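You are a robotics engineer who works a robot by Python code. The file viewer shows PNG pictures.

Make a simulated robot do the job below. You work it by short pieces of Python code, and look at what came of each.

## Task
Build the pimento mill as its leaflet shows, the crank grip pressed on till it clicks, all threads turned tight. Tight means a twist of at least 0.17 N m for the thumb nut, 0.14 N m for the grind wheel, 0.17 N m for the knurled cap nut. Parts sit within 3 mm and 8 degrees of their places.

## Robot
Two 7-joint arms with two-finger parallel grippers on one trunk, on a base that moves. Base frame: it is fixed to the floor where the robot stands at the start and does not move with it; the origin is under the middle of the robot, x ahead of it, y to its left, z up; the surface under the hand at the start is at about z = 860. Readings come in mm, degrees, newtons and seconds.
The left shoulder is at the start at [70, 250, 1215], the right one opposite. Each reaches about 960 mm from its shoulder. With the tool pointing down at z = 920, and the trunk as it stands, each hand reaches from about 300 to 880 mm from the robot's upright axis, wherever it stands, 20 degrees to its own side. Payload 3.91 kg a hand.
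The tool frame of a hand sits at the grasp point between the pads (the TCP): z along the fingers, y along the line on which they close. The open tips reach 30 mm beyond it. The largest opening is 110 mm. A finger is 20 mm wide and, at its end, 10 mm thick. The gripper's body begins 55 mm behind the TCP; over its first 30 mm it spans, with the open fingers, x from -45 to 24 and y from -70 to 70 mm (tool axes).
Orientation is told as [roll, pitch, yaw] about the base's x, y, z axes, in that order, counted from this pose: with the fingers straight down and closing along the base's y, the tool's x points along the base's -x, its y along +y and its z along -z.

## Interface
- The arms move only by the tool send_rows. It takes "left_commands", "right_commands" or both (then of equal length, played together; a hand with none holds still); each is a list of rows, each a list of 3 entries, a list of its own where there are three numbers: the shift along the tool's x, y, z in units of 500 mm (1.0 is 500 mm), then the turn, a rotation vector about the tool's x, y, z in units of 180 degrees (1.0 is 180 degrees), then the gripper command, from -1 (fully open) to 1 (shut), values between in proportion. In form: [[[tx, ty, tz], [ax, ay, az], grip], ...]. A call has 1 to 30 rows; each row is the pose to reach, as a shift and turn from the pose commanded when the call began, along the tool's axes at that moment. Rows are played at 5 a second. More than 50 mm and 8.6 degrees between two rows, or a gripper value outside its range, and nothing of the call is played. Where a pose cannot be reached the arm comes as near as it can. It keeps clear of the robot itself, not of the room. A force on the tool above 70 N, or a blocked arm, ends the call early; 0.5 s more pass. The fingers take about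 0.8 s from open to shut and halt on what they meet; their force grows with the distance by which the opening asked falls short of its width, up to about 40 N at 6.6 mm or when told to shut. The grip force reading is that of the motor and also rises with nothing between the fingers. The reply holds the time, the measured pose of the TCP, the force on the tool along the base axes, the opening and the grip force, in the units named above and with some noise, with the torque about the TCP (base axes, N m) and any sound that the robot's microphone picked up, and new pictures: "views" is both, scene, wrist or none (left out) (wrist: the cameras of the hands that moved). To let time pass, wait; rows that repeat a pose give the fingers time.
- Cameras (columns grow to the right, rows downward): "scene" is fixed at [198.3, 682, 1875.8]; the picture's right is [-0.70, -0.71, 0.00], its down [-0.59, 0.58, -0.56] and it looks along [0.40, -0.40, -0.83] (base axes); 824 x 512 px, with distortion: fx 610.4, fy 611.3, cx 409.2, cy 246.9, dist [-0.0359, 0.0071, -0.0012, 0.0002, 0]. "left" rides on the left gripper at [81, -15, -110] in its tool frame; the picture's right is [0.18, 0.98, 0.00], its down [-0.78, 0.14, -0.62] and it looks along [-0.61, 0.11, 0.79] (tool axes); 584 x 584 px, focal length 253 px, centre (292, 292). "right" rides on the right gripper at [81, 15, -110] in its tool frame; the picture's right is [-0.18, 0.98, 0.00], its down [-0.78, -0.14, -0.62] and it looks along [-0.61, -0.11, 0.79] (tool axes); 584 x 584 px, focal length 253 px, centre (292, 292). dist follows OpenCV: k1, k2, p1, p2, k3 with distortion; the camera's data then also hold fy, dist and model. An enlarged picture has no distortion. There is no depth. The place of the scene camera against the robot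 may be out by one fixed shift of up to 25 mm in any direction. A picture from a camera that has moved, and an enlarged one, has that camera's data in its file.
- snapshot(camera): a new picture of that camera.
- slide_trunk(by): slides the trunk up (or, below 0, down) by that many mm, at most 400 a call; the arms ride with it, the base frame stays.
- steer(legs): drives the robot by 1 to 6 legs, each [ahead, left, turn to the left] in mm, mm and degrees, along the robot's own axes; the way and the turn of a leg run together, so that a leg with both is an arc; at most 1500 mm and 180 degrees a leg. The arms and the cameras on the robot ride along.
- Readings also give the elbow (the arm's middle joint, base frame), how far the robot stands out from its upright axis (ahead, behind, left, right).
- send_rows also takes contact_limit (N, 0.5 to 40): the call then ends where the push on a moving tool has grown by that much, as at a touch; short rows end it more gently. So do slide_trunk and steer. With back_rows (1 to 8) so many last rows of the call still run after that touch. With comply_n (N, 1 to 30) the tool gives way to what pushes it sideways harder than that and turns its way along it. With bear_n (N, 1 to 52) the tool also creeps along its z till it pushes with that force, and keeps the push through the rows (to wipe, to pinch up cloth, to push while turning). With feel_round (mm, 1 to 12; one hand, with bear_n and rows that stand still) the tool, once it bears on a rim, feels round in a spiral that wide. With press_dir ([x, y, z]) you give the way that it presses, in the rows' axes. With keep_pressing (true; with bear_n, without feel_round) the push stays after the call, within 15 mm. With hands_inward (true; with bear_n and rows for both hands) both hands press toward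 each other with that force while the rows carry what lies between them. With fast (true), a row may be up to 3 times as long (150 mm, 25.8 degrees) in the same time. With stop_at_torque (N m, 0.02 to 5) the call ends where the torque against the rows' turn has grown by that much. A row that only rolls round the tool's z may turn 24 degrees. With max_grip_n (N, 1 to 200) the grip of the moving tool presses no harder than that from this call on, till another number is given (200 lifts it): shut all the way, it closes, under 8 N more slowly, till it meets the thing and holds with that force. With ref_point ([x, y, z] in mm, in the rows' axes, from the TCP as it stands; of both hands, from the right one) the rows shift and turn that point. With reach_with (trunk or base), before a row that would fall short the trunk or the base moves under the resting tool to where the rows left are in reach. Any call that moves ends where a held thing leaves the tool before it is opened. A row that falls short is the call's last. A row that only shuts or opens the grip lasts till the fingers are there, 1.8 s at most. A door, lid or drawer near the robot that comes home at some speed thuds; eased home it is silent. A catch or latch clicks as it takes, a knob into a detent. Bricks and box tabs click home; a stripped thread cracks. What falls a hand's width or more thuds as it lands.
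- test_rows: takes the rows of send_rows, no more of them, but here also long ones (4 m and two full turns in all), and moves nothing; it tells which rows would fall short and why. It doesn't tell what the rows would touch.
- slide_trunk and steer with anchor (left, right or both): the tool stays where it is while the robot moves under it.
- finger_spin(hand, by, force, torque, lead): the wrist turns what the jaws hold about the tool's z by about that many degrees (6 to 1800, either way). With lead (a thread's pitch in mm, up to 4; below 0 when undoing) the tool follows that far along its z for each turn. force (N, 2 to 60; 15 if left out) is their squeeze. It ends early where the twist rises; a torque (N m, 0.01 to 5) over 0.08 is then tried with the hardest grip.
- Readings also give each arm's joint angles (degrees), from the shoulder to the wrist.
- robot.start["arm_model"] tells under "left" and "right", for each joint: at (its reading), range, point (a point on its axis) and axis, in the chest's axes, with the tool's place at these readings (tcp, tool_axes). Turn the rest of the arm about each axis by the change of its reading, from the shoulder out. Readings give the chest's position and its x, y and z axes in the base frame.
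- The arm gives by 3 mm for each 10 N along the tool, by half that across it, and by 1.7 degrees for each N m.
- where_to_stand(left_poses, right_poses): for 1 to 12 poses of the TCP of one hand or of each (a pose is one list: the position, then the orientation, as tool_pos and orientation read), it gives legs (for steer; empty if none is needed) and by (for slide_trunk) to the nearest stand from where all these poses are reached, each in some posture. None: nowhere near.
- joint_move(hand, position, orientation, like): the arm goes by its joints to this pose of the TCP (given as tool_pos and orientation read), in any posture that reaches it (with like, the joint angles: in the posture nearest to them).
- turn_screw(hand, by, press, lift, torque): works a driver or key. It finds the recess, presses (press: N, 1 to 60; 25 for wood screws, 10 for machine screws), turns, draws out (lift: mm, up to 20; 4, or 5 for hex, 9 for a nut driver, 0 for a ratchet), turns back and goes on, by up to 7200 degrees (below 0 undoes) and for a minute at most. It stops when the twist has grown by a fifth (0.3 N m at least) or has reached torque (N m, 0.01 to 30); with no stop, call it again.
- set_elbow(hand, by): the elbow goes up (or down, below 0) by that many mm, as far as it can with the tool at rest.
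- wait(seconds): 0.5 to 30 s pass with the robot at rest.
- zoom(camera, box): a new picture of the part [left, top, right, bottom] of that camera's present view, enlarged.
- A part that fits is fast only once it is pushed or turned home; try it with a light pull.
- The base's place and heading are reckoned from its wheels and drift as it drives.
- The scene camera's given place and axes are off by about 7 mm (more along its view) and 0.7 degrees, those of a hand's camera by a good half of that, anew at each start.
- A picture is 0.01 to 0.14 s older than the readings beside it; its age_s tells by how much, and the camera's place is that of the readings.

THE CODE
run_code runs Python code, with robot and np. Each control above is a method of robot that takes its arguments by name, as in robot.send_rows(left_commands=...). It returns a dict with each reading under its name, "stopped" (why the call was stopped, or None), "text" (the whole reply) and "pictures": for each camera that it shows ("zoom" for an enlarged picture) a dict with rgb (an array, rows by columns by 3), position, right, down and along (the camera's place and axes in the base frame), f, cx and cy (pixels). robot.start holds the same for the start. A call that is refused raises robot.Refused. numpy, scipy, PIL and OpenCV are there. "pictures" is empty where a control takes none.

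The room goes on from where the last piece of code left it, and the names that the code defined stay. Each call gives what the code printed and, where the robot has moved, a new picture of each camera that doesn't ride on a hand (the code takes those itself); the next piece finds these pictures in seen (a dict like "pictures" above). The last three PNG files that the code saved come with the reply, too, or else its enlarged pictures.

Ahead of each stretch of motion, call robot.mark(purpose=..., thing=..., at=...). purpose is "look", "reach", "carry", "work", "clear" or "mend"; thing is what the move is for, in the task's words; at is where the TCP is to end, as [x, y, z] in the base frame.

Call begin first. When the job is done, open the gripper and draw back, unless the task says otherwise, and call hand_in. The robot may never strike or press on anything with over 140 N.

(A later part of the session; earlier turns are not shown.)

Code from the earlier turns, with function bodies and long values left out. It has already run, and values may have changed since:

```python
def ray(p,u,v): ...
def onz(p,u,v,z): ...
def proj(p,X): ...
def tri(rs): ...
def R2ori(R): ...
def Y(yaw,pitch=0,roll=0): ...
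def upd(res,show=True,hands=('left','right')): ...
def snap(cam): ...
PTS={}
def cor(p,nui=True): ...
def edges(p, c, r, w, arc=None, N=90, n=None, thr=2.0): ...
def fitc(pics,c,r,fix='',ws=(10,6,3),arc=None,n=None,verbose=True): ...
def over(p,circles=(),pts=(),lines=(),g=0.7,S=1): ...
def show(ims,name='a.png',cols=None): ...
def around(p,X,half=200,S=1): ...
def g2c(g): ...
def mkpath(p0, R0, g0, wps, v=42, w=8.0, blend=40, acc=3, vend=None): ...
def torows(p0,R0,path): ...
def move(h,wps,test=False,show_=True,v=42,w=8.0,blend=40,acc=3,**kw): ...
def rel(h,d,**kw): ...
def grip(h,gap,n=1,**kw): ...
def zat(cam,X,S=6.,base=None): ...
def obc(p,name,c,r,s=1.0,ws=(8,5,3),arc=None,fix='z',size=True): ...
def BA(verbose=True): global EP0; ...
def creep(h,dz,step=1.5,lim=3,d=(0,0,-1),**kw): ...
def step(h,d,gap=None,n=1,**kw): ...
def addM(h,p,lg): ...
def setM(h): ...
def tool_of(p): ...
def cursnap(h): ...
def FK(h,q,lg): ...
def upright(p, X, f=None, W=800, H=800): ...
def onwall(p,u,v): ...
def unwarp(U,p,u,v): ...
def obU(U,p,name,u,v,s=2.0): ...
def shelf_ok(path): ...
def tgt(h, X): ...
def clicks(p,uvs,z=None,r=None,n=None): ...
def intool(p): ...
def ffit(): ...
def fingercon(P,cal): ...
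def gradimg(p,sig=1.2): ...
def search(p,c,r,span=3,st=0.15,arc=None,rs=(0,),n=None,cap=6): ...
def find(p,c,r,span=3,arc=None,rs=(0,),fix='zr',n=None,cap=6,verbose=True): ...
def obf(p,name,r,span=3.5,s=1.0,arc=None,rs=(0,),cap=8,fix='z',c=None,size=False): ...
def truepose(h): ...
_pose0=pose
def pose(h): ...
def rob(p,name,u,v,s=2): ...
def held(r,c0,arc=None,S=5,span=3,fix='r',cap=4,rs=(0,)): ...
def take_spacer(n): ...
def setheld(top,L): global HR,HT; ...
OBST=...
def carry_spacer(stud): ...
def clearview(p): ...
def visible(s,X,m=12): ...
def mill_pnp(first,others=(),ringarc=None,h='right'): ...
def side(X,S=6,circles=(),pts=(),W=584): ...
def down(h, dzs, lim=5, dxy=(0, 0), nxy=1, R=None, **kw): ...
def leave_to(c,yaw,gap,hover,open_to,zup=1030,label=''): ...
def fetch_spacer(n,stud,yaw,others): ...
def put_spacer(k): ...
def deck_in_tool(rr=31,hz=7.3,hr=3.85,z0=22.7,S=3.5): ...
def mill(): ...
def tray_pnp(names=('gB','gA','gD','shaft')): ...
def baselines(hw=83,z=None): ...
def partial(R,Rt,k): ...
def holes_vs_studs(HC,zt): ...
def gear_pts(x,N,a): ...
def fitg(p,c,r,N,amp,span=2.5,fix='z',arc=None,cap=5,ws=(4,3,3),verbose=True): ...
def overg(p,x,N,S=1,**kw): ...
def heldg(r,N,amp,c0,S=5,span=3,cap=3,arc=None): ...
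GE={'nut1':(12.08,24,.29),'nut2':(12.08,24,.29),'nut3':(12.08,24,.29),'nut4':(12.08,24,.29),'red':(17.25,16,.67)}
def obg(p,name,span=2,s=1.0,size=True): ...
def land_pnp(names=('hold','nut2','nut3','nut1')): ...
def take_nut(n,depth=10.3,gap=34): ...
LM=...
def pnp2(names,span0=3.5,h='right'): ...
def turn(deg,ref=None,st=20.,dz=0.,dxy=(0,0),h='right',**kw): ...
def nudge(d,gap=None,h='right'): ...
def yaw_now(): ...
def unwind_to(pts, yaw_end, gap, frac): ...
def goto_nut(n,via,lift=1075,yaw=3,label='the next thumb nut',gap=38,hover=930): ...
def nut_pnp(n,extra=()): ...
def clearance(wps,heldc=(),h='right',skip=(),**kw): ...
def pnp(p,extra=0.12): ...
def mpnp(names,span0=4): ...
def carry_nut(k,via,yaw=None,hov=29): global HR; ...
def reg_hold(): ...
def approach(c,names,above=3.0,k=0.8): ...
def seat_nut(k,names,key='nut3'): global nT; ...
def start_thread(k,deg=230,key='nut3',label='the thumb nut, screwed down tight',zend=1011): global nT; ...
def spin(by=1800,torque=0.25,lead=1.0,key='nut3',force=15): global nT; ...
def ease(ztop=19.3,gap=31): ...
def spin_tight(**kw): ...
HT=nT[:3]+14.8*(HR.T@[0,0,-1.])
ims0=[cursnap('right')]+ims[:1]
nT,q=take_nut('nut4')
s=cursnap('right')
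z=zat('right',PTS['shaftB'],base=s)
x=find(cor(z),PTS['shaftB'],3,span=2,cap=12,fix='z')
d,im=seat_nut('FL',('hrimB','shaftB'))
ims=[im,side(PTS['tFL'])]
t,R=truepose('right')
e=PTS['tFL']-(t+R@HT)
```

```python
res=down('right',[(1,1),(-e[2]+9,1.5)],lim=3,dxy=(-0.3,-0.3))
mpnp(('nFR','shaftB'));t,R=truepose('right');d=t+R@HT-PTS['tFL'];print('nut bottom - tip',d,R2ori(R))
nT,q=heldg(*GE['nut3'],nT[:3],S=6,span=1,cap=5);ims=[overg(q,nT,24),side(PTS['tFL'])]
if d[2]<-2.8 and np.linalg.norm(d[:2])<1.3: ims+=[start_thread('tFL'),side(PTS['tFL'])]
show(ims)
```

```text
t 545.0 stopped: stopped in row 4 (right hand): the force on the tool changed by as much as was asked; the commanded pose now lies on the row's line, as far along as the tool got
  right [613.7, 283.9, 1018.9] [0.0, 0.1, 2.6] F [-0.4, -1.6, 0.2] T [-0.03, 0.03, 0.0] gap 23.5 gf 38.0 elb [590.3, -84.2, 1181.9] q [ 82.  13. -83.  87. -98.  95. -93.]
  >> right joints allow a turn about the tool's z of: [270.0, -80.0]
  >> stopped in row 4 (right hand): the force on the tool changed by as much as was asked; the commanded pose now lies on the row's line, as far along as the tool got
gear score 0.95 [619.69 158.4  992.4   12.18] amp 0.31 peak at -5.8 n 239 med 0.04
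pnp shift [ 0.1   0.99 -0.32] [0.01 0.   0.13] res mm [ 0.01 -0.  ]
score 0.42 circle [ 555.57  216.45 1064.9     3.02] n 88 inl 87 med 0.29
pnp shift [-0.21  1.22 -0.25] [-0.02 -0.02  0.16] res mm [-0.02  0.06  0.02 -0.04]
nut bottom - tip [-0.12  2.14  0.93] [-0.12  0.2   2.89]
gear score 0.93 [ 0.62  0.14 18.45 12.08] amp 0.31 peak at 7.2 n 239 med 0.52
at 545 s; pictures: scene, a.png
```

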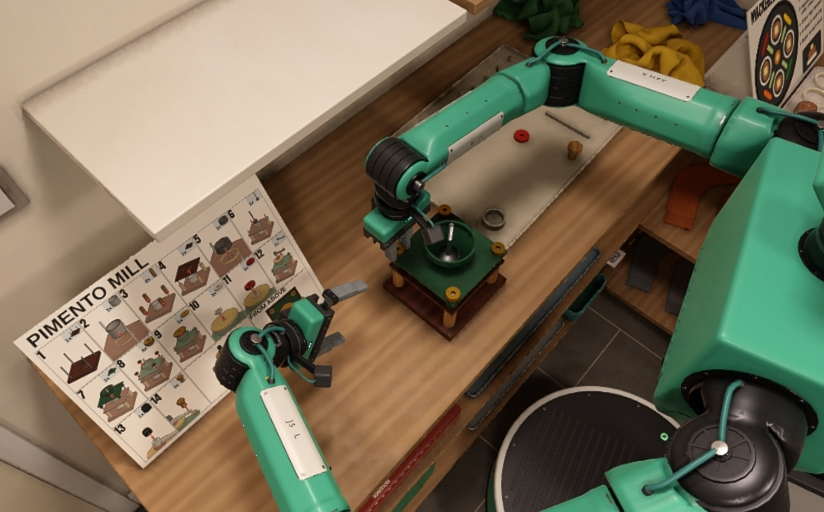

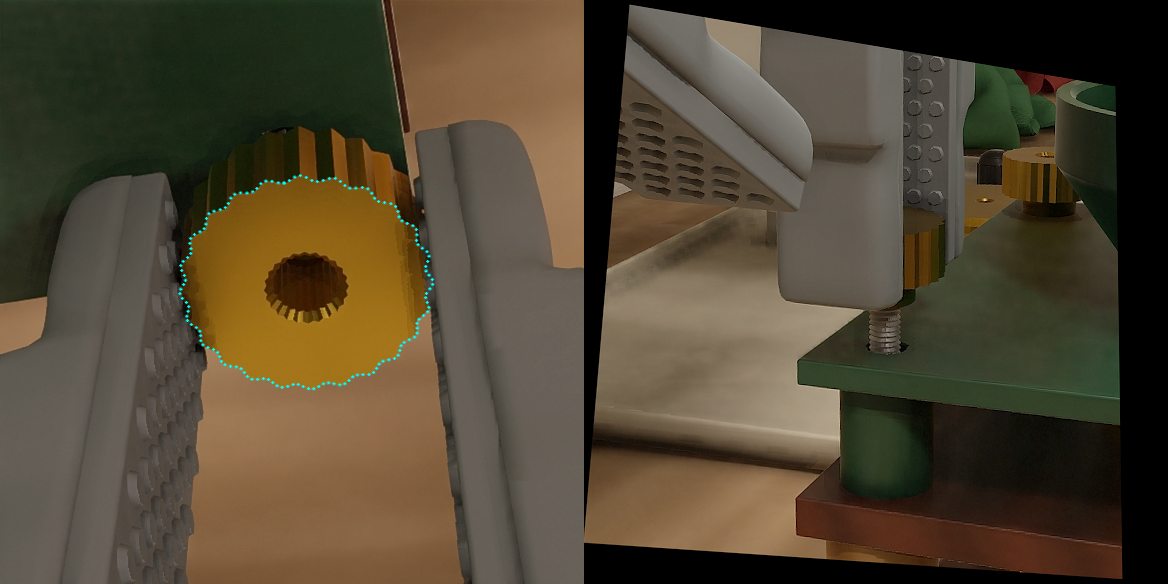

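```python
res=down('right',[(0.2,0.1),(8,1.3)],lim=4.5,dxy=(0.0,-1.5),nxy=2)
mpnp(('nFR','shaftB'));t,R=truepose('right');d=t+R@HT-PTS['tFL'];print('nut bottom - tip',d,R2ori(R))
nT,q=heldg(*GE['nut3'],nT[:3],S=6,span=1,cap=5);ims=[overg(q,nT,24),side(PTS['tFL'])]
if d[2]<-2.5 and np.linalg.norm(d[:2])<1.3: ims+=[start_thread('tFL'),side(PTS['tFL'])]
show(ims)
```

```text
t 546.9 stopped: stopped in row 7 (right hand): the force on the tool changed by as much as was asked; the commanded pose now lies on the row's line, as far along as the tool got
  right [612.8, 283.6, 1013.1] [0.1, 0.1, 2.7] F [-0.3, -1.6, -0.2] T [0.02, 0.01, 0.03] gap 23.5 gf 38.2 elb [590.1, -89.1, 1181.1] q [ 82.  13. -83.  87. -99.  94. -92.]
  >> right joints allow a turn about the tool's z of: [270.0, -80.0]
  >> stopped in row 7 (right hand): the force on the tool changed by as much as was asked; the commanded pose now lies on the row's line, as far along as the tool got
gear score 0.95 [619.01 159.62 992.4   12.09] amp 0.31 peak at -6.0 n 239 med 0.03
pnp shift [0.54 0.2  0.06] [ 0.   -0.    0.12] res mm [0. 0.]
not visible shaftB
nut bottom - tip [-0.06 -0.38 -5.41] [ 0.04 -0.02  2.86]
gear score 0.95 [ 0.57  0.05 18.67 12.08] amp 0.30 peak at 7.4 n 239 med 0.47
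t 549.7 stopped: None
  right [611.6, 283.2, 1011.7] [0.0, 0.1, 132.6] F [0.7, -0.5, 2.1] T [-0.15, 0.11, -0.02] gap 23.5 gf 37.4 elb [574.4, -79.7, 1115.7] q [  72.   11.  -70.   88. -110.  105.  135.]
  >> right joints allow a turn about the tool's z of: [40.0, -310.0]
gear score 0.99 [ 0.74  0.11 18.34 12.08] amp 0.30 peak at 7.4 n 239 med 0.01
[ 612.12  283.88 1014.67]
at 550 s; pictures: scene, a.png
```

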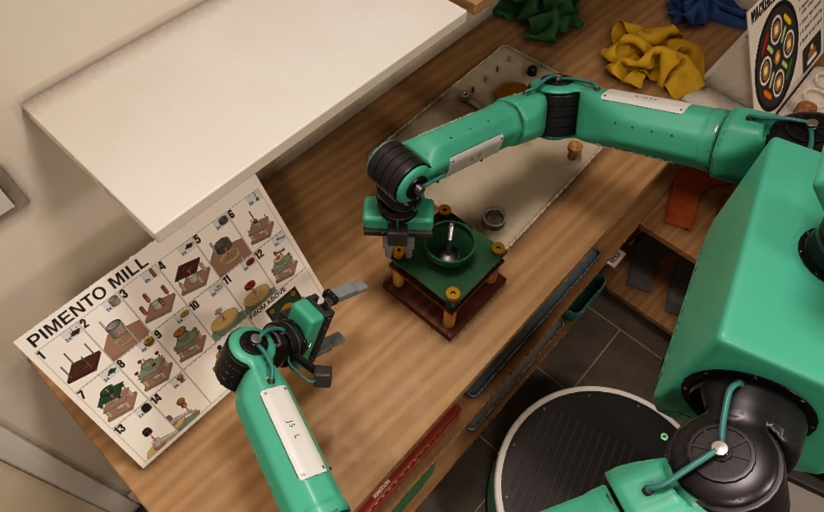

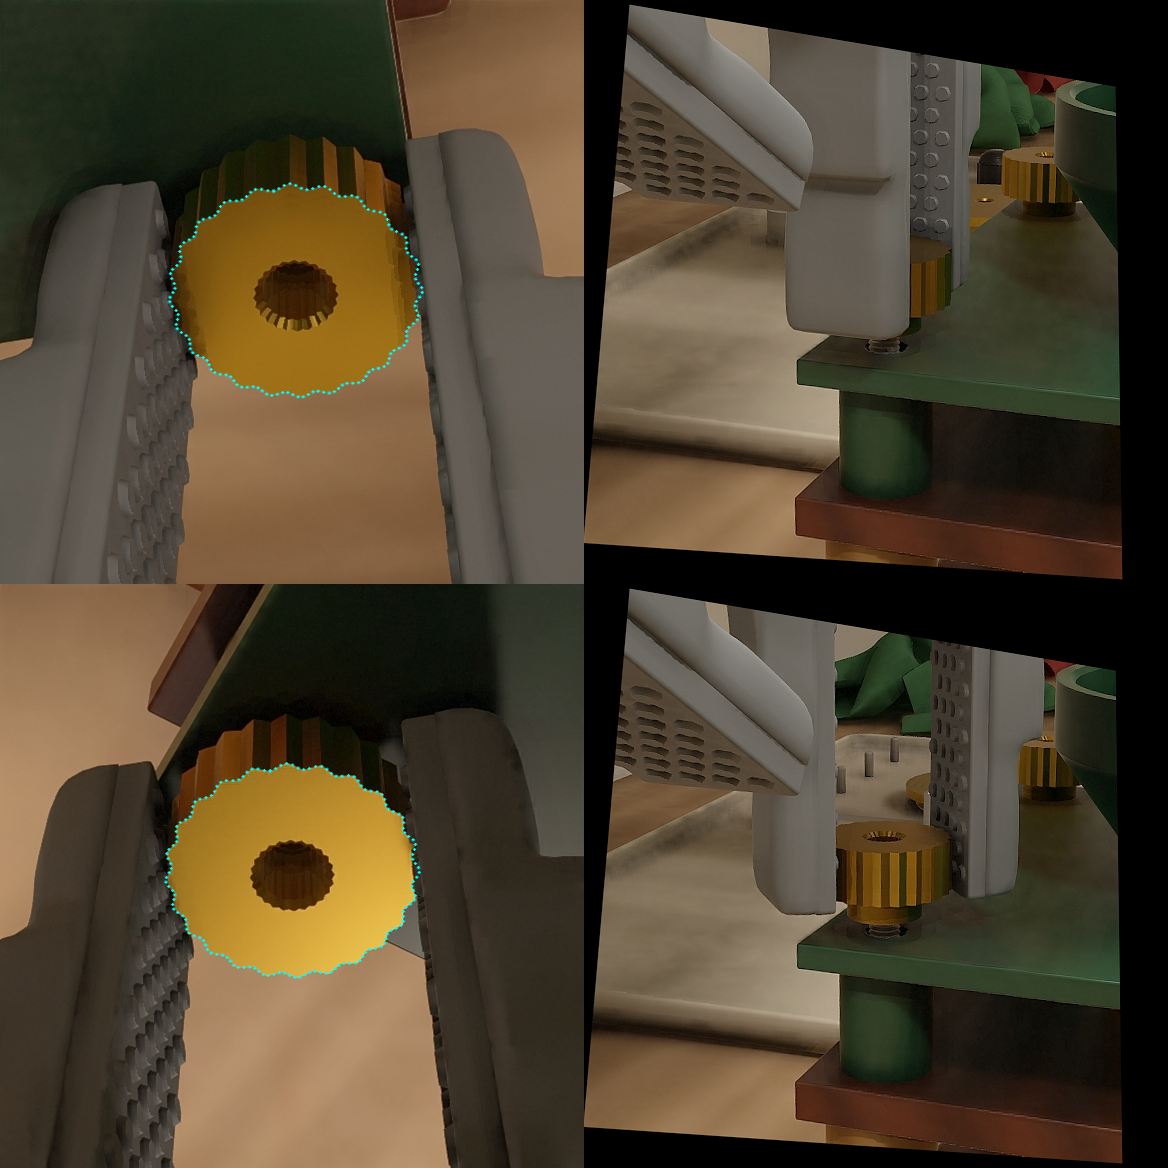

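```python
import inspect
print(pose('right'))
```

```text
(array([ 612.12,  283.88, 1014.67]), array([[ 0.68, -0.74,  0.  ],
       [-0.74, -0.68, -0.  ],
       [ 0.  , -0.  , -1.  ]]))
at 550 s; pictures: none, as the robot has not moved
```

```python
ease(ztop=18.6); res,im=spin_tight(); show([im,side(PTS['tFL']),cursnap('right')])
```

```text
ease [ 0.69  0.06 -1.06]
t 550.2 stopped: None
  right [612.1, 283.0, 1011.3] [0.1, 0.1, 132.5] F [0.2, 0.6, -0.1] T [0.0, 0.01, -0.03] gap 30.6 gf 0.0 elb [575.7, -81.7, 1125.5] q [  72.   11.  -71.   87. -109.  104.  136.]
  >> right joints allow a turn about the tool's z of: [40.0, -310.0]
t 608.8 stopped: None
  right [612.8, 284.0, 1009.0] [0.3, 0.3, 112.3] F [-0.2, 0.2, -0.3] T [0.01, 0.0, -0.02] gap 38.5 gf 0.0 elb [584.2, -85.9, 1153.4] q [  77.   12.  -78.   87. -103.   99.  157.]
  >> fingers rolled: 920.0
  >> strokes: 6
gear score 0.98 [ 0.37  0.61 18.07 12.08] amp 0.30 peak at 5.3 n 239 med 0.47
[ 613.32  284.02 1011.77]
t 642.4 stopped: the twist at the wrist rose to the torque asked for
  right [612.0, 283.4, 1008.5] [0.5, 0.3, 145.5] F [0.6, 0.2, 0.3] T [-0.01, -0.01, -0.02] gap 38.5 gf 0.1 elb [589.3, -84.6, 1169.2] q [  80.   13.  -81.   87. -101.   96.  124.]
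  >> fingers rolled: 326.0
  >> strokes: 4
  >> stopped: the twist at the wrist rose to the torque asked for
gear score 1.00 [ 1.01  0.05 18.79 12.08] amp 0.30 peak at 7.1 n 239 med 0.48
[ 612.37  283.6  1011.33]
at 642 s; pictures: scene, a.png
```

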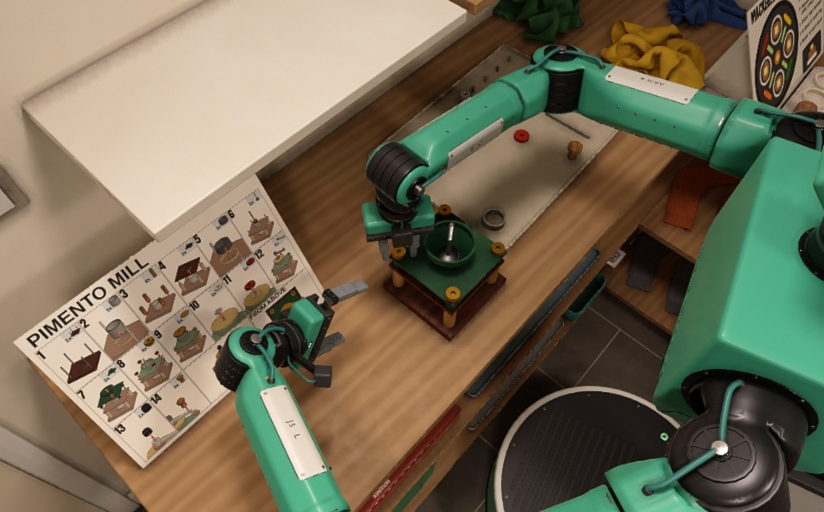

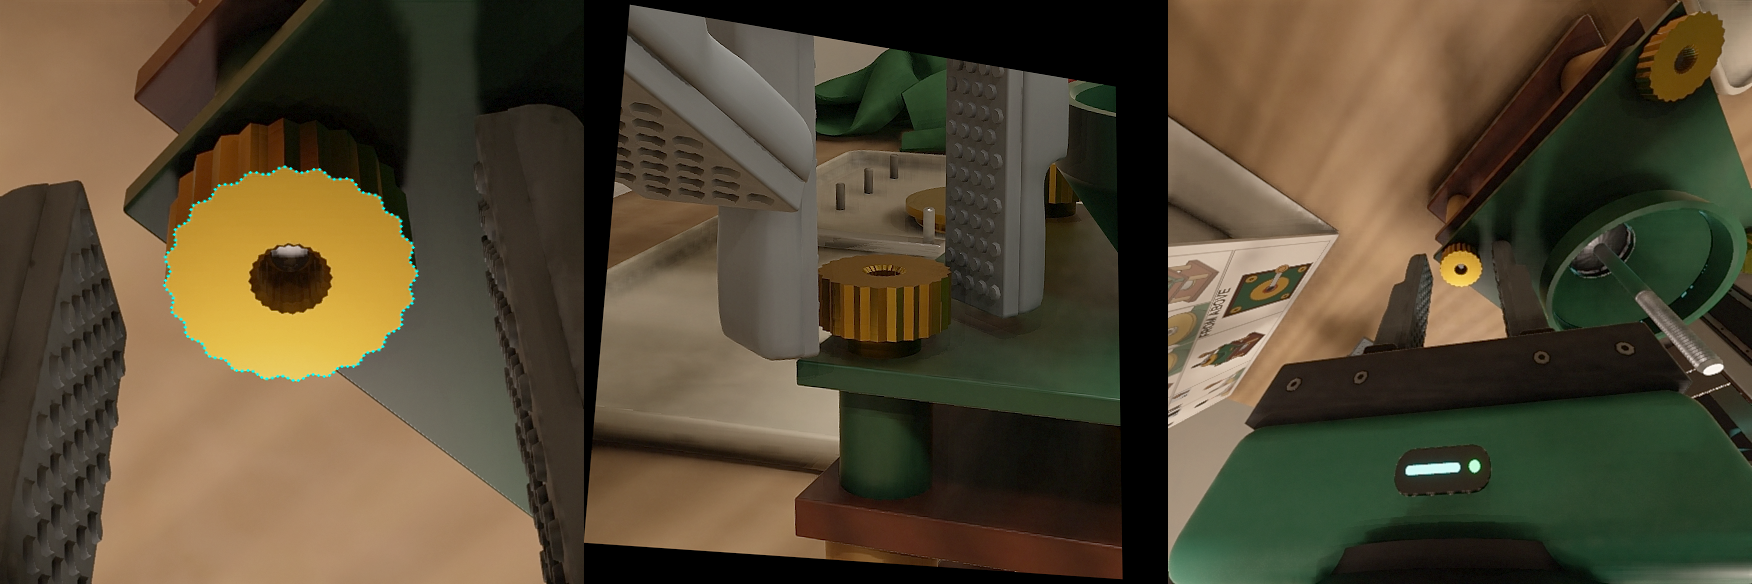

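```python
print(pose('right'),truepose('right'))
print(GE.keys(), LM.keys())
for k in GE: print(k,GE[k])
print(OBST)
print({k:np.round(v,1) for k,v in PTS.items()})
a=side(np.array([612.9,283.9,980]),S=6)
b=side(np.array([489,277,980]),S=6)
show([a,b])
```

```text
(array([ 612.37,  283.6 , 1011.33]), array([[ 0.82, -0.57, -0.  ],
       [-0.57, -0.82, -0.01],
       [ 0.01,  0.01, -1.  ]])) (array([ 612.69,  283.1 , 1011.83]), array([[ 0.82, -0.57, -0.  ],
       [-0.57, -0.82, -0.01],
       [ 0.01,  0.01, -1.  ]]))
dict_keys(['nut1', 'nut2', 'nut3', 'nut4', 'red', 'nNR', 'nNL', 'nFL', 'nFR']) dict_keys(['hrimB', 'hold', 'tFL', 'tFR', 'tNL', 'tNR', 'shaftB', 'wash', 'holdM'])
nut1 (12.08, 24, 0.29)
nut2 (12.08, 24, 0.29)
nut3 (12.08, 24, 0.29)
nut4 (12.08, 24, 0.29)
red (17.25, 16, 0.67)
nNR (12.08, 24, 0.29)
nNL (12.08, 24, 0.29)
nFL (12.08, 24, 0.29)
nFR (12.08, 24, 0.29)
{'grip': (np.float64(582.7538899120542), np.float64(-226.55024270075714), 16.5, 910), 'tFL': (np.float64(612.3283634565756), np.float64(284.1781526180592), 3, 987), 'mill': (np.float64(554.476604775231), np.float64(218.45931528356235), 100, 977), 'burr': (np.float64(554.4501276045935), np.float64(218.37658719653217), 25, 973), 'shaftB': (555, 218, 4, 1065), 'hopB': (np.float64(554.476604775231), np.float64(218.45931528356235), 45, 1019), 'nFR': (np.float64(619.8649577162021), np.float64(159.93385028876966), 12.5, 992), 'nNL': (np.float64(489.0880307250483), np.float64(276.9734658470696), 12.5, 992), 'nNR': (np.float64(496.03217900645836), np.float64(153.04147214045219), 12.5, 993)}
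{'bFL': array([824.8, 342.8, 884.5]), 'bFR': array([831.3, 219. , 884.5]), 'bNL': array([700.9, 336.2, 884.4]), 'bNR': array([707.5, 212.4, 884.4]), 'burr': array([826.8, -56.9, 890.2]), 'cup': array([825.1,  22.9, 908.8]), 'gA': array([ 610.4, -145.3,  893.1]), 'gB': array([601. , -21.6, 893.1]), 'gC': array([ 734. , -135.9,  893.1]), 'gD': array([724.7, -12.3, 893.1]), 'hub': array([ 874.2, -189.8,  884.1]), 'lid': array([ 791.9, -277.8,  878.9]), 'nut1': array([ 572.7, -173.2,  881.2]), 'nut2': array([559.2, -27.4, 881.2]), 'nut3': array([634.2,  47. , 881.2]), 'nut4': array([ 870.5, -124.9,  881.2]), 'pA': array([ 590.7, -403.7,  884.4]), 'pB': array([ 581.2, -279.9,  884.4]), 'pC': array([ 705. , -270.4,  884.4]), 'pD': array([ 714.5, -394.1,  884.3]), 'pin': array([ 793.1, -193.7,  891.4]), 'red': array([ 699.4, -191. ,  875.4]), 'shaft': array([587.9,  34.6, 981.5]), 'sp1': array([ 878.3, -223.9,  924.2]), 'sp2': array([ 882.1, -273.8,  924.2]), 'sp3': array([ 886. , -323.7,  924.2]), 'sp4': array([ 889.8, -373.7,  924.2]), 'tipFL': array([824.7, 342.8, 987.2]), 'tipFR': array([831.3, 219. , 987.2]), 'tipNL': array([700.9, 336.2, 987.3]), 'tipNR': array([707.5, 212.4, 987.3]), 'wash': array([ 774.4, -380.1,  869.7]), 'cup2': array([825.6,  24. , 909.8]), 'ring': array([766.2, 277.6, 890.1]), 'ringB': array([554.4, 218.4, 890.1]), 'mFL': array([612.9, 283.9, 884.4]), 'mFR': array([619.9, 160. , 884.4]), 'mNL': array([489. , 277. , 884.4]), 'mNR': array([496. , 153. , 884.4]), 'tFL': array([612.9, 283.9, 987.3]), 'tFR': array([619.9, 159.9, 987.3]), 'tNL': array([489.1, 277. , 987.3]), 'tNR': array([496. , 153. , 987.2]), 'dring': array([ 647.8, -337. ,  892.5]), 'gtop': array([ 582.8, -226.6,  908.6]), 'dringB': array([554.4, 218.8, 957.6]), 'burrB': array([555. ,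 218.5, 973. ]), 'hrim': array([667.7, -78.8, 935.3]), 'hold': array([588. ,  34.3, 882.1]), 'hrimB': array([ 553.8,  218.3, 1019.7]), 'shaftB': array([ 555.3,  216.6, 1064.9]), 'holdM': array([588. ,  34.7, 882.1]), 'nNR': array([496. , 153. , 992.4]), 'nNL': array([489.1, 277. , 992.4]), 'nFL': array([612.9, 283.9, 992.4]), 'nFR': array([619.9, 159.9, 992.4])}
at 642 s; pictures: a.png
```

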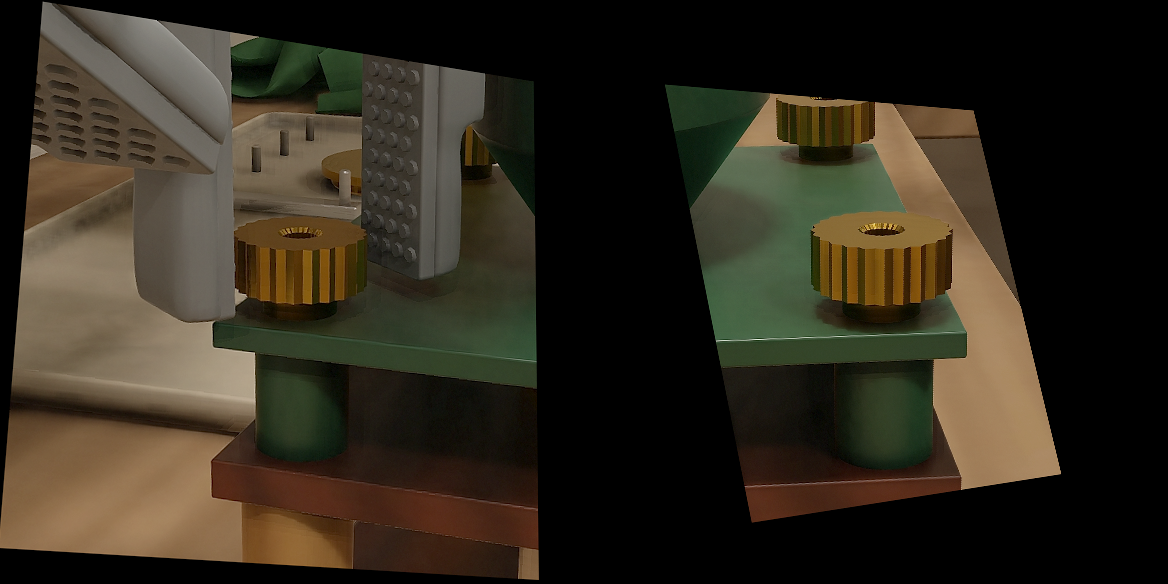

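```python
OBST.pop('tFL'); OBST['nFL']=(612.9,283.9,12.5,993)
z1=robot.zoom(camera='scene',box=[120,270,330,400])['pictures']['zoom']
z2=robot.zoom(camera='scene',box=[80,350,260,462])['pictures']['zoom']
from PIL import Image
Image.fromarray(z1['rgb']).save('z1.png');Image.fromarray(z2['rgb']).save('z2.png')
print(z1['rgb'].shape)
```

```text
(511, 824, 3)
at 642 s; pictures: z1.png, z2.png
```

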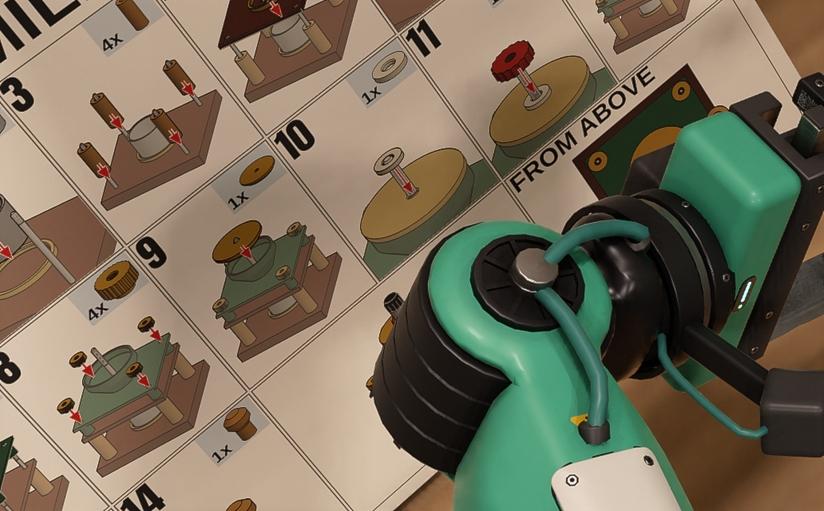

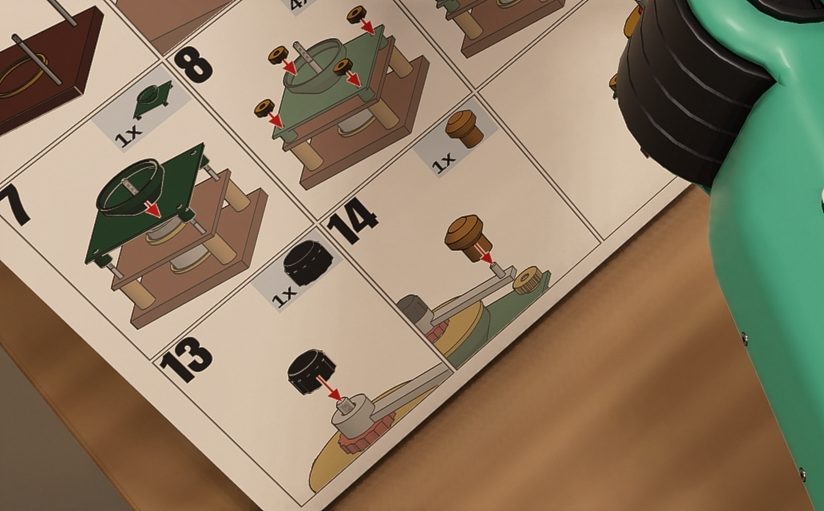

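```python
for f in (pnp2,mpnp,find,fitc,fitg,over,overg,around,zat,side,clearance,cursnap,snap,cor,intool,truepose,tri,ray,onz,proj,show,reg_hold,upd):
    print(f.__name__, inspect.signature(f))
print(LM)
import dis
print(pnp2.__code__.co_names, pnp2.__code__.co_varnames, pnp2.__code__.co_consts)
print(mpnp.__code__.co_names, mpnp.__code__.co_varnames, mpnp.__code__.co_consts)
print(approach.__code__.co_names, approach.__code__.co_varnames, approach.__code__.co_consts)
show([zat('right',PTS['shaftB']),zat('left',PTS['shaftB']),side(PTS['hrimB'],S=3)])
```

```text
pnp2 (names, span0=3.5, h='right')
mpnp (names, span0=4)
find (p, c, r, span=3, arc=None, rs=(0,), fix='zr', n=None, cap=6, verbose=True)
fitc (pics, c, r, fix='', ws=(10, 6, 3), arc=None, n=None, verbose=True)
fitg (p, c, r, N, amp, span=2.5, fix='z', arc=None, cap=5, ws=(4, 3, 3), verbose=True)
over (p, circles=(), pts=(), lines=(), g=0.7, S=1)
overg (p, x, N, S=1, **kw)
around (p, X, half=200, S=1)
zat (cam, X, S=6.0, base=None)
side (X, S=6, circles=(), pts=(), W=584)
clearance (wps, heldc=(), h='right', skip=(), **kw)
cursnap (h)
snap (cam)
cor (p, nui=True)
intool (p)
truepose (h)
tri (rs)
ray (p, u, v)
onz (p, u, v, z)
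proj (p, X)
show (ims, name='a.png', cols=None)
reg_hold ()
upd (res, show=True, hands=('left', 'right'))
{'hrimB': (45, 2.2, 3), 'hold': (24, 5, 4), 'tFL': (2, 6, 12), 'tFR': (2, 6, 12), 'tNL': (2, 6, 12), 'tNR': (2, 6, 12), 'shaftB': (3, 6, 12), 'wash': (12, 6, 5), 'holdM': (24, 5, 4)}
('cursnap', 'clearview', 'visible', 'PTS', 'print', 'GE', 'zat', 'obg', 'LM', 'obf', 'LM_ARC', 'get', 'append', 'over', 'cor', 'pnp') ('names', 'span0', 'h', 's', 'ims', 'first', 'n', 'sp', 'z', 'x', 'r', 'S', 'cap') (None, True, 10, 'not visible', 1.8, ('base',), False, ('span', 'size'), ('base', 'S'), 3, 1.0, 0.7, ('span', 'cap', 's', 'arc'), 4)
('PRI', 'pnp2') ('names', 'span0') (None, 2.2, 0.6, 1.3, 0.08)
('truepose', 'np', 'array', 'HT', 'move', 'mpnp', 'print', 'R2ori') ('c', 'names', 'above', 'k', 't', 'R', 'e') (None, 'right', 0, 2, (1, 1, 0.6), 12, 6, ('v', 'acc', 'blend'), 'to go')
at 642 s; pictures: a.png
```

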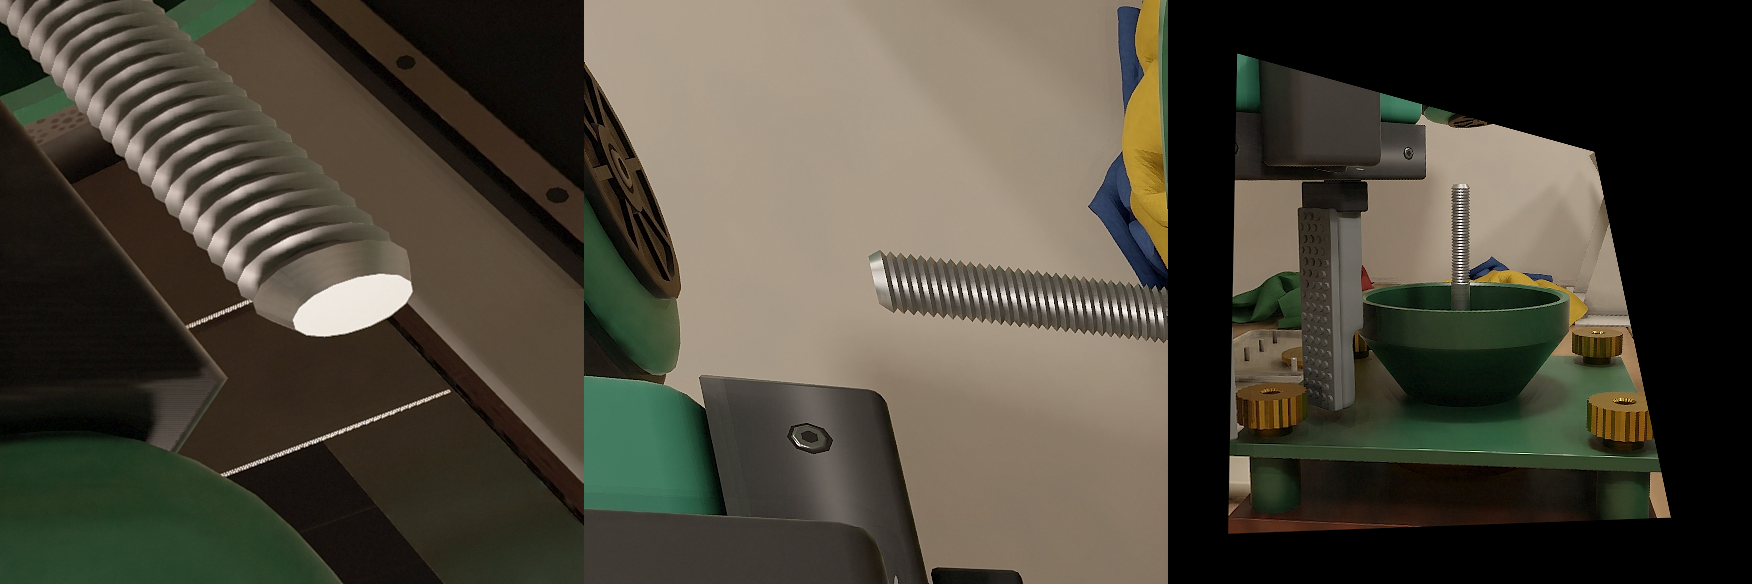

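```python
r=mpnp(['nFL','nNL','hrimB'])
print(type(r))
zs=zat('right',PTS['shaftB'])
x=find(zs,PTS['shaftB'],3,span=3)
print(x, PTS['shaftB'])
print(truepose('right'), pose('right'))
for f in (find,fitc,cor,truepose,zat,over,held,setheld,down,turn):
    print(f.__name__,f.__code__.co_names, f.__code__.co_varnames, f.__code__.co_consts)
```

```text
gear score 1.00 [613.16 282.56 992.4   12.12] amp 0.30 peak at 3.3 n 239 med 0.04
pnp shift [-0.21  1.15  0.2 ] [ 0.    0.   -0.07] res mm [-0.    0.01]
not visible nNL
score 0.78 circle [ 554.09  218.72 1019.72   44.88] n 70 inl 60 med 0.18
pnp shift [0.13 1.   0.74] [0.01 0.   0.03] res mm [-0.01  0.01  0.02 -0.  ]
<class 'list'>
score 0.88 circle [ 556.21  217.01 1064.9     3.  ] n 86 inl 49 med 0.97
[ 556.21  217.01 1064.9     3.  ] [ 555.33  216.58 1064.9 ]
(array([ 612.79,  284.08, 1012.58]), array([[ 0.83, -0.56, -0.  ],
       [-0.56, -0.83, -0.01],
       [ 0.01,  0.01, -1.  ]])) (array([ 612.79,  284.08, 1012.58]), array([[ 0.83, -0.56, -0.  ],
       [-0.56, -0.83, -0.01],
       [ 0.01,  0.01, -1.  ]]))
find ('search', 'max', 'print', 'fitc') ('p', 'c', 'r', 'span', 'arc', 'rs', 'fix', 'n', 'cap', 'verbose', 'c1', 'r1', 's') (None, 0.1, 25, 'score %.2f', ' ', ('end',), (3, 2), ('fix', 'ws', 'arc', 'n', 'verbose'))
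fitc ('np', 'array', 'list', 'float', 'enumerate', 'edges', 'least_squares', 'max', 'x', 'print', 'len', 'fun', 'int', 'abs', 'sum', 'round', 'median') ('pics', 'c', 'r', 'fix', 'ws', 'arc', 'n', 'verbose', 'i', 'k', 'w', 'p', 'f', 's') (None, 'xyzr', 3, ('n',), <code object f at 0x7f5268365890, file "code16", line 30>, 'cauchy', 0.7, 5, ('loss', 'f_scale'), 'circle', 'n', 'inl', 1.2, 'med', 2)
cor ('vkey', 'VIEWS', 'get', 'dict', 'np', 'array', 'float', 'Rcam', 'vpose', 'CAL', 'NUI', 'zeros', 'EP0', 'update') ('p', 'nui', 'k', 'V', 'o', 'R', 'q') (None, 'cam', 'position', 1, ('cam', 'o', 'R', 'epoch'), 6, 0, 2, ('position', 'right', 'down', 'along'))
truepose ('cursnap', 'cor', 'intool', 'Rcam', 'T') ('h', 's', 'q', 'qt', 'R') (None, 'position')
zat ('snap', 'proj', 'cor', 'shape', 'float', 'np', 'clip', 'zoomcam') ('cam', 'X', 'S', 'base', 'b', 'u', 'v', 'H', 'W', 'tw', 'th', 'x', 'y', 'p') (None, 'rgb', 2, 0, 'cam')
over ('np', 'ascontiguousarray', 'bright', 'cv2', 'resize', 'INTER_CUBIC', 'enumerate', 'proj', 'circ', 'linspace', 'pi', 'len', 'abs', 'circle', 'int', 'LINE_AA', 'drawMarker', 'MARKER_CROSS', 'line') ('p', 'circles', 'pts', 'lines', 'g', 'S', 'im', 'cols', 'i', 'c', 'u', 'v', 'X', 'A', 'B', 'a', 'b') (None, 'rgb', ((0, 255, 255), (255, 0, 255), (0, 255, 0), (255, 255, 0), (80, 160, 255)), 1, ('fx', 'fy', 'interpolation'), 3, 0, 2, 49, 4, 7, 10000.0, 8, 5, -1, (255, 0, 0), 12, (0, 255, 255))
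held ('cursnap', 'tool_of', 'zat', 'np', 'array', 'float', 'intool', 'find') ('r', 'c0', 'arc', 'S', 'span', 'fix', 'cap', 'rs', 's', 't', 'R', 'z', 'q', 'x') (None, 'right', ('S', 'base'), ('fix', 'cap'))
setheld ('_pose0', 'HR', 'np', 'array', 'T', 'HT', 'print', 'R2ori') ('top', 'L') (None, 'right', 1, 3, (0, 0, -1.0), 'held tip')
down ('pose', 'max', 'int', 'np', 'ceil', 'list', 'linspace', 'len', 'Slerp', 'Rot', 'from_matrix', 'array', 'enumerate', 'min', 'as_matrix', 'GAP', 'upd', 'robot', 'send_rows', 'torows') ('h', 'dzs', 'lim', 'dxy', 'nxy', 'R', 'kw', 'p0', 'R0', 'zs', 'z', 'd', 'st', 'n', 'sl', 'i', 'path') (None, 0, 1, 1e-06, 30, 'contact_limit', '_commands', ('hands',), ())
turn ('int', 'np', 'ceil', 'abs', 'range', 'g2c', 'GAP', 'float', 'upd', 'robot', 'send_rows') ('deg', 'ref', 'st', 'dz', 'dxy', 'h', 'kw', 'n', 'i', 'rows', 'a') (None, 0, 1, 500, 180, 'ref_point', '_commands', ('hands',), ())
at 642 s; pictures: 734_zoom.png, 735_zoom.png, 737_zoom.png
```

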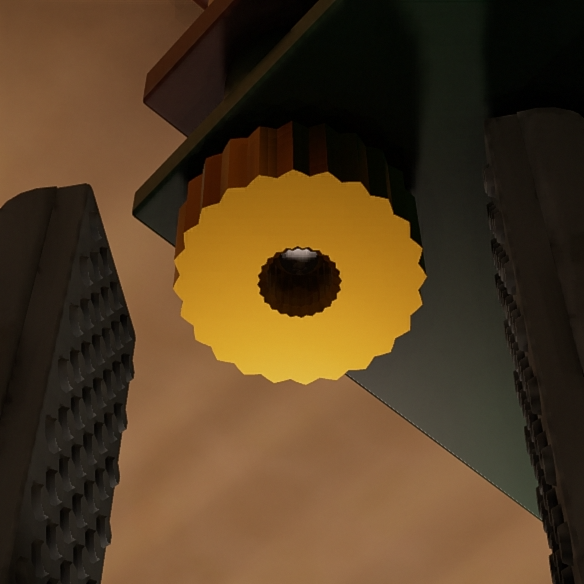

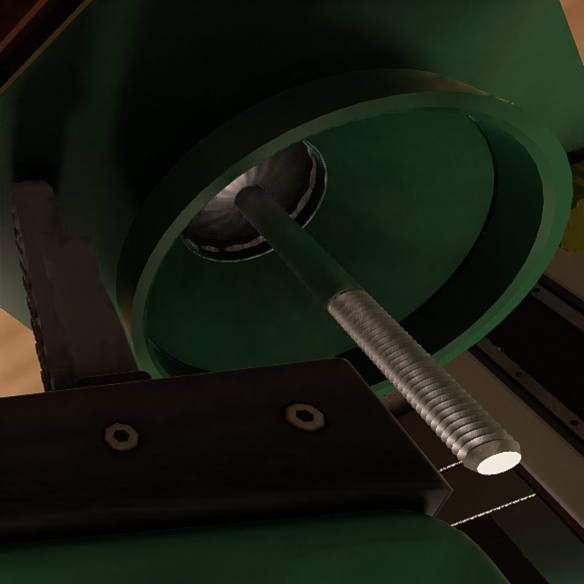

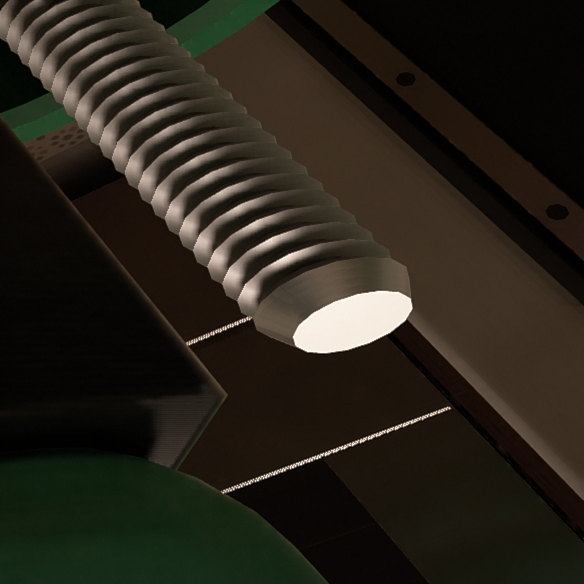

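```python
p,R=pose('right')
L=PTS['lid']
wps=[(np.array([613,283.5,1062.]),Y(146,0,0),39),
     (np.array([630,160,1064.]),Y(170,0,0),45),
     (np.array([660,-10,1020.]),Y(183,0,0),80),
     (np.array([725,-130,995.]),Y(183,0,0),110),
     (np.array([L[0],L[1],935.]),Y(183,0,0),110)]
print(clearance(wps,blend=30))
print(move('right',wps,test=True,blend=30))
```

```text
clear: {'mill': 8, 'burr': 33, 'shaftB': 9, 'hopB': 5, 'nFR': 29, 'nFL': 7} shelf []
5.153135806809018
19 rows; every row is in reach
{'stopped': None, 'text': 'every row is in reach', 'every row is in reach': '', 'pictures': {}}
at 642 s; pictures: scene
```

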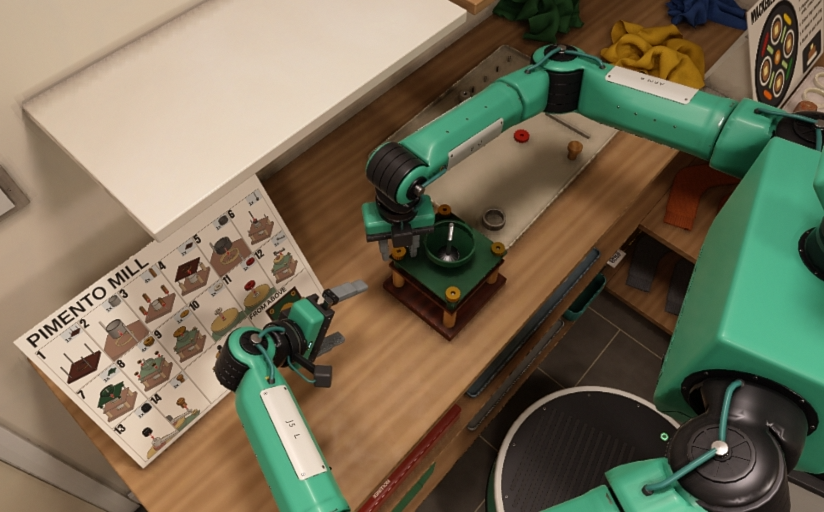

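```python
robot.mark(purpose='reach',thing='the brass lid',at=[float(L[0]),float(L[1]),902.0])
res=move('right',wps,blend=30)
s=cursnap('right')
z=zat('right',PTS['lid'],S=2.2)
x=find(z,PTS['lid'],45,span=4,fix='z')
show([s,over(z,[(x[:3],x[3])])])
```

```text
t 647.3 stopped: None
  right [791.8, -278.9, 928.0] [0.0, 0.1, -176.7] F [-0.4, 0.0, 0.6] T [-0.02, 0.0, -0.02] gap 110.2 gf 0.0 elb [456.6, -433.2, 1182.3] q [ 69.  68. -78.  79. -96.  81.  25.]
  >> right joints allow a turn about the tool's z of: [140.0, -190.0]
score 0.51 circle [ 789.84 -279.03  878.89   45.93] n 64 inl 52 med 0.53
Traceback (most recent call last):
  File "code112", line 6, in <module>
    show([s,over(z,[(x[:3],x[3])])])
            ~~~~^^^^^^^^^^^^^^^^^^
  File "code16", line 40, in over
    for u,v in proj(p,circ(c[:3],c[3],np.linspace(0,2*np.pi,49),c[4:7] if len(c)>4 else None))*S:
                                 ~^^^
IndexError: tuple index out of range
at 647 s; pictures: scene, 743_zoom.png
```

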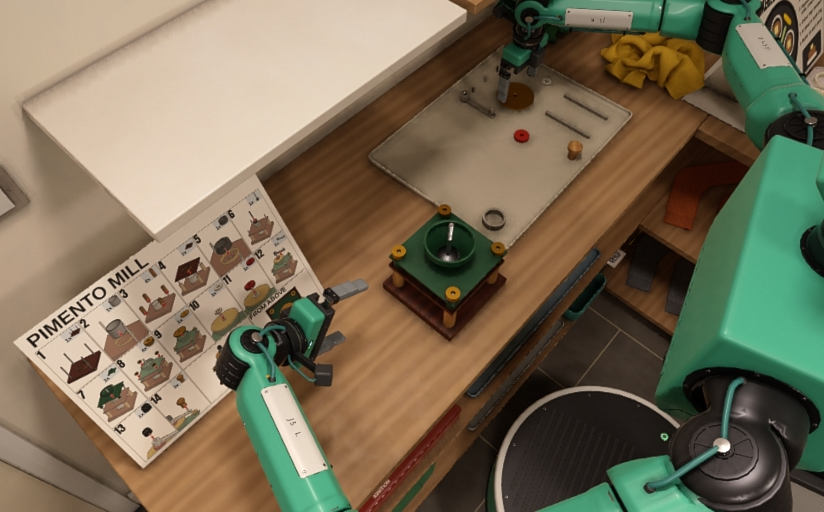

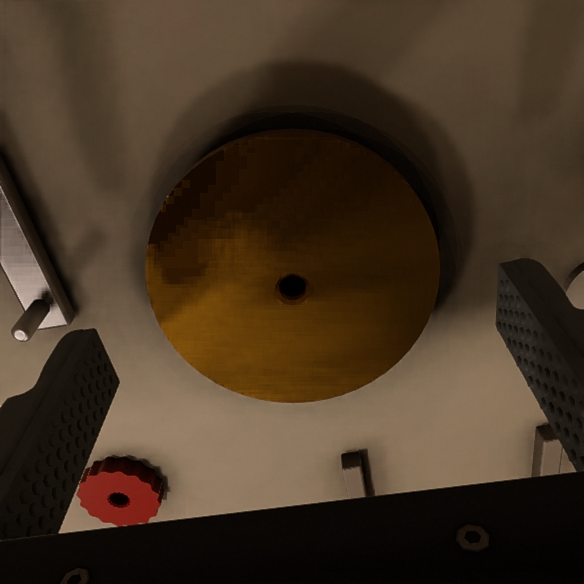

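```python
print(res['text'][:1500])
print(pose('right'),_pose0('right'),truepose('right'))
s=cursnap('right')
z=zat('right',PTS['lid'],S=2.2)
x=find(z,PTS['lid'],45,span=4,fix='zr')
z2=zat('right',PTS['lid'],S=6)
x2=find(z2,x[:3],5,span=3,fix='z')
z3=zat('right',PTS['lid']+[45,0,-5],S=6)
show([s,over(z,[x]),over(z2,[x2]),over(z3,[x],g=0.5)],cols=2)
```

```text
time: 647.3
left_tool_pos: [587.3, 441.2, 991.1]
left_orientation: [-59.8, 0.1, 0.3]
left_ft_force: [0.5, 0.5, 0.1]
left_ft_torque: [0.03, 0.04, 0.03]
left_finger_gap: 109.5
left_grasp_force: 0.0
left_joint angles: [59.8, 45.1, -64.2, 81.5, -52.1, 77.3, -172.3]
left_elbow: [217.7, 678.3, 1099.1]
right_tool_pos: [791.8, -278.9, 928.0]
right_orientation: [0.0, 0.1, -176.7]
right_ft_force: [-0.4, 0.0, 0.6]
right_ft_torque: [-0.02, 0.0, -0.02]
right_finger_gap: 110.2
right_grasp_force: 0.0
right_joint angles: [69.1, 67.7, -78.2, 78.9, -96.3, 80.7, 24.7]
right_elbow: [456.6, -433.2, 1182.3]
right joints allow a turn about the tool's z of: [140.0, -190.0]
trunk travel left (down, up): [-672.0, 268.0]
robot x, y, heading: [56.1, 89.3, 17.0]
stands out: [715.0, 290.0, 603.0, 682.0]
chest position: [61.2, 87.0, 1239.0]
chest axes: [[0.9564, 0.292, -0.0038], [-0.292, 0.9564, 0.0007], [0.0039, 0.0005, 1.0]]
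(array([ 791.9 , -278.59,  930.56]), array([[ 1.  ,  0.06,  0.  ],
       [ 0.06, -1.  ,  0.  ],
       [ 0.  ,  0.  , -1.  ]])) (array([ 791.9 , -278.59,  930.56]), array([[ 1.  ,  0.06,  0.  ],
       [ 0.06, -1.  ,  0.  ],
       [ 0.  ,  0.  , -1.  ]])) (array([ 792.36, -278.84,  930.78]), array([[ 1.  ,  0.05,  0.  ],
       [ 0.05, -1.  ,  0.  ],
       [ 0.  ,  0.  , -1.  ]]))
score 0.51 circle [ 789.04 -278.09  878.89   45.  ] n 52 inl 34 med 0.63
score 0.74 circle [ 790.93 -278.28  878.89    5.2 ] n 79 inl 53 med 0.61
at 647 s; pictures: a.png
```

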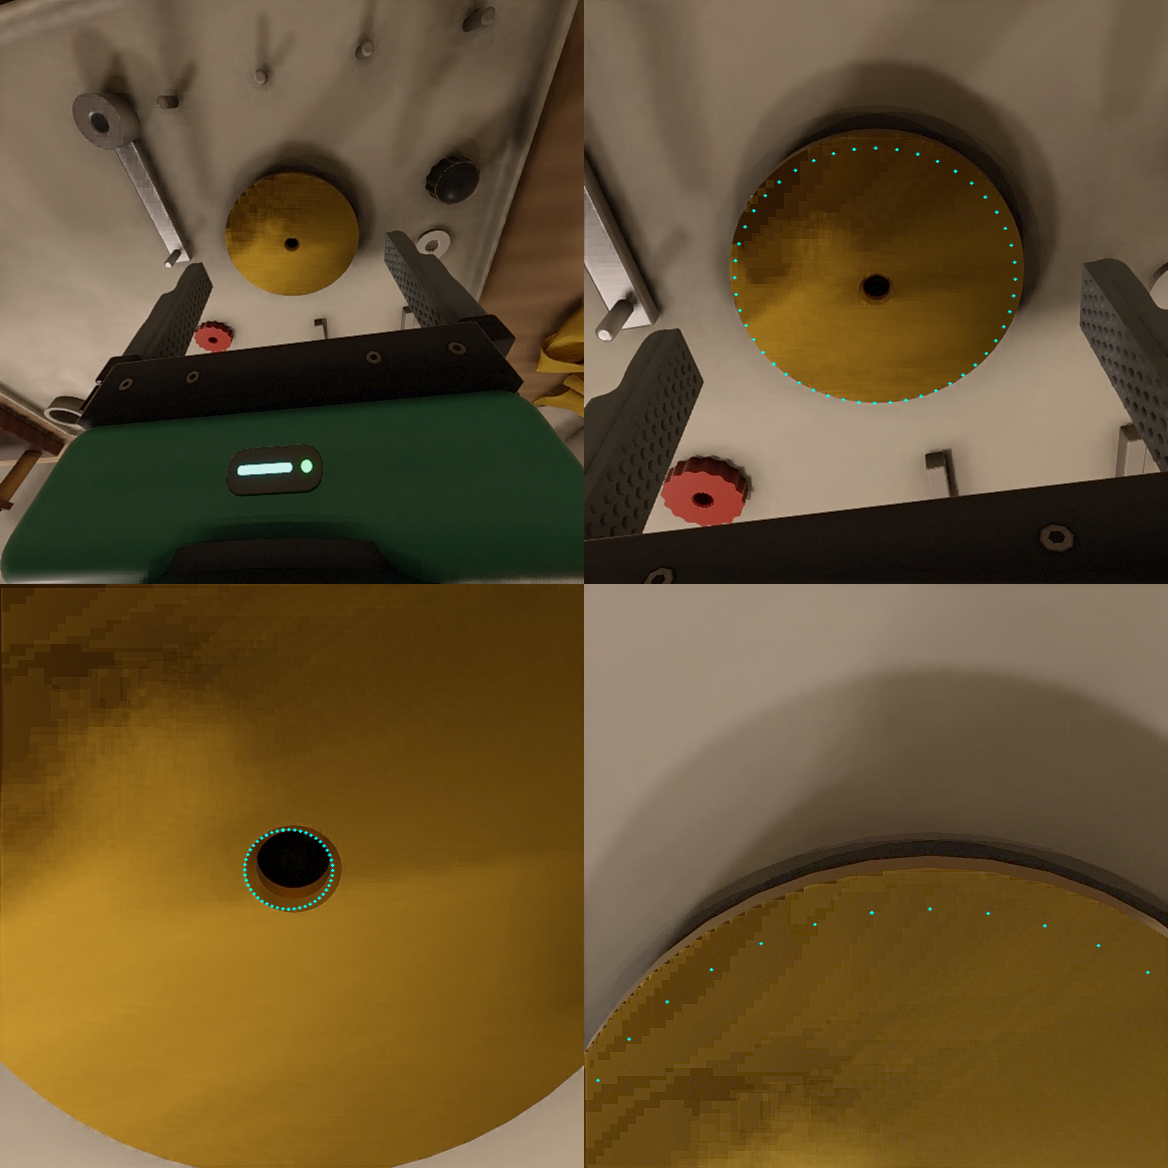

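```python
z=zat('right',PTS['lid'],S=2.2)
x=find(z,PTS['lid'],48,span=4,fix='z',rs=(-1,0,1))
z2=zat('right',PTS['lid'],S=6)
x2=find(z2,x[:3],5.6,span=2,fix='z')
zr=zat('right',PTS['red'],S=6)
xr=fitg(zr,PTS['red'],17.25,16,0.67,span=4,fix='zr')
zh=zat('right',PTS['hub'],S=6)
xh=find(zh,PTS['hub'],12,span=4,fix='z')
zp=zat('right',PTS['pin'],S=6)
zc=zat('right',np.array([826,-372,885.]),S=6)
print(PTS['red'],PTS['hub'])
show([over(z,[x]),over(z2,[x2]),overg(zr,xr,16),over(zh,[xh]),over(zp,pts=[PTS['pin']]),over(zc,g=0.5)],cols=3)
```

```text
score 0.93 circle [ 791.01 -278.91  878.89   46.8 ] n 89 inl 79 med 0.16
score 0.98 circle [ 790.91 -278.84  878.89    5.68] n 89 inl 89 med 0.07
gear score 0.99 [ 699.48 -191.05  878.24   17.25] amp 0.63 peak at 4.1 n 239 med 0.51
score 0.47 circle [ 875.02 -188.87  884.1    12.24] n 88 inl 71 med 0.2
[ 699.39 -190.98  875.41] [ 874.15 -189.76  884.1 ]
at 647 s; pictures: a.png
```

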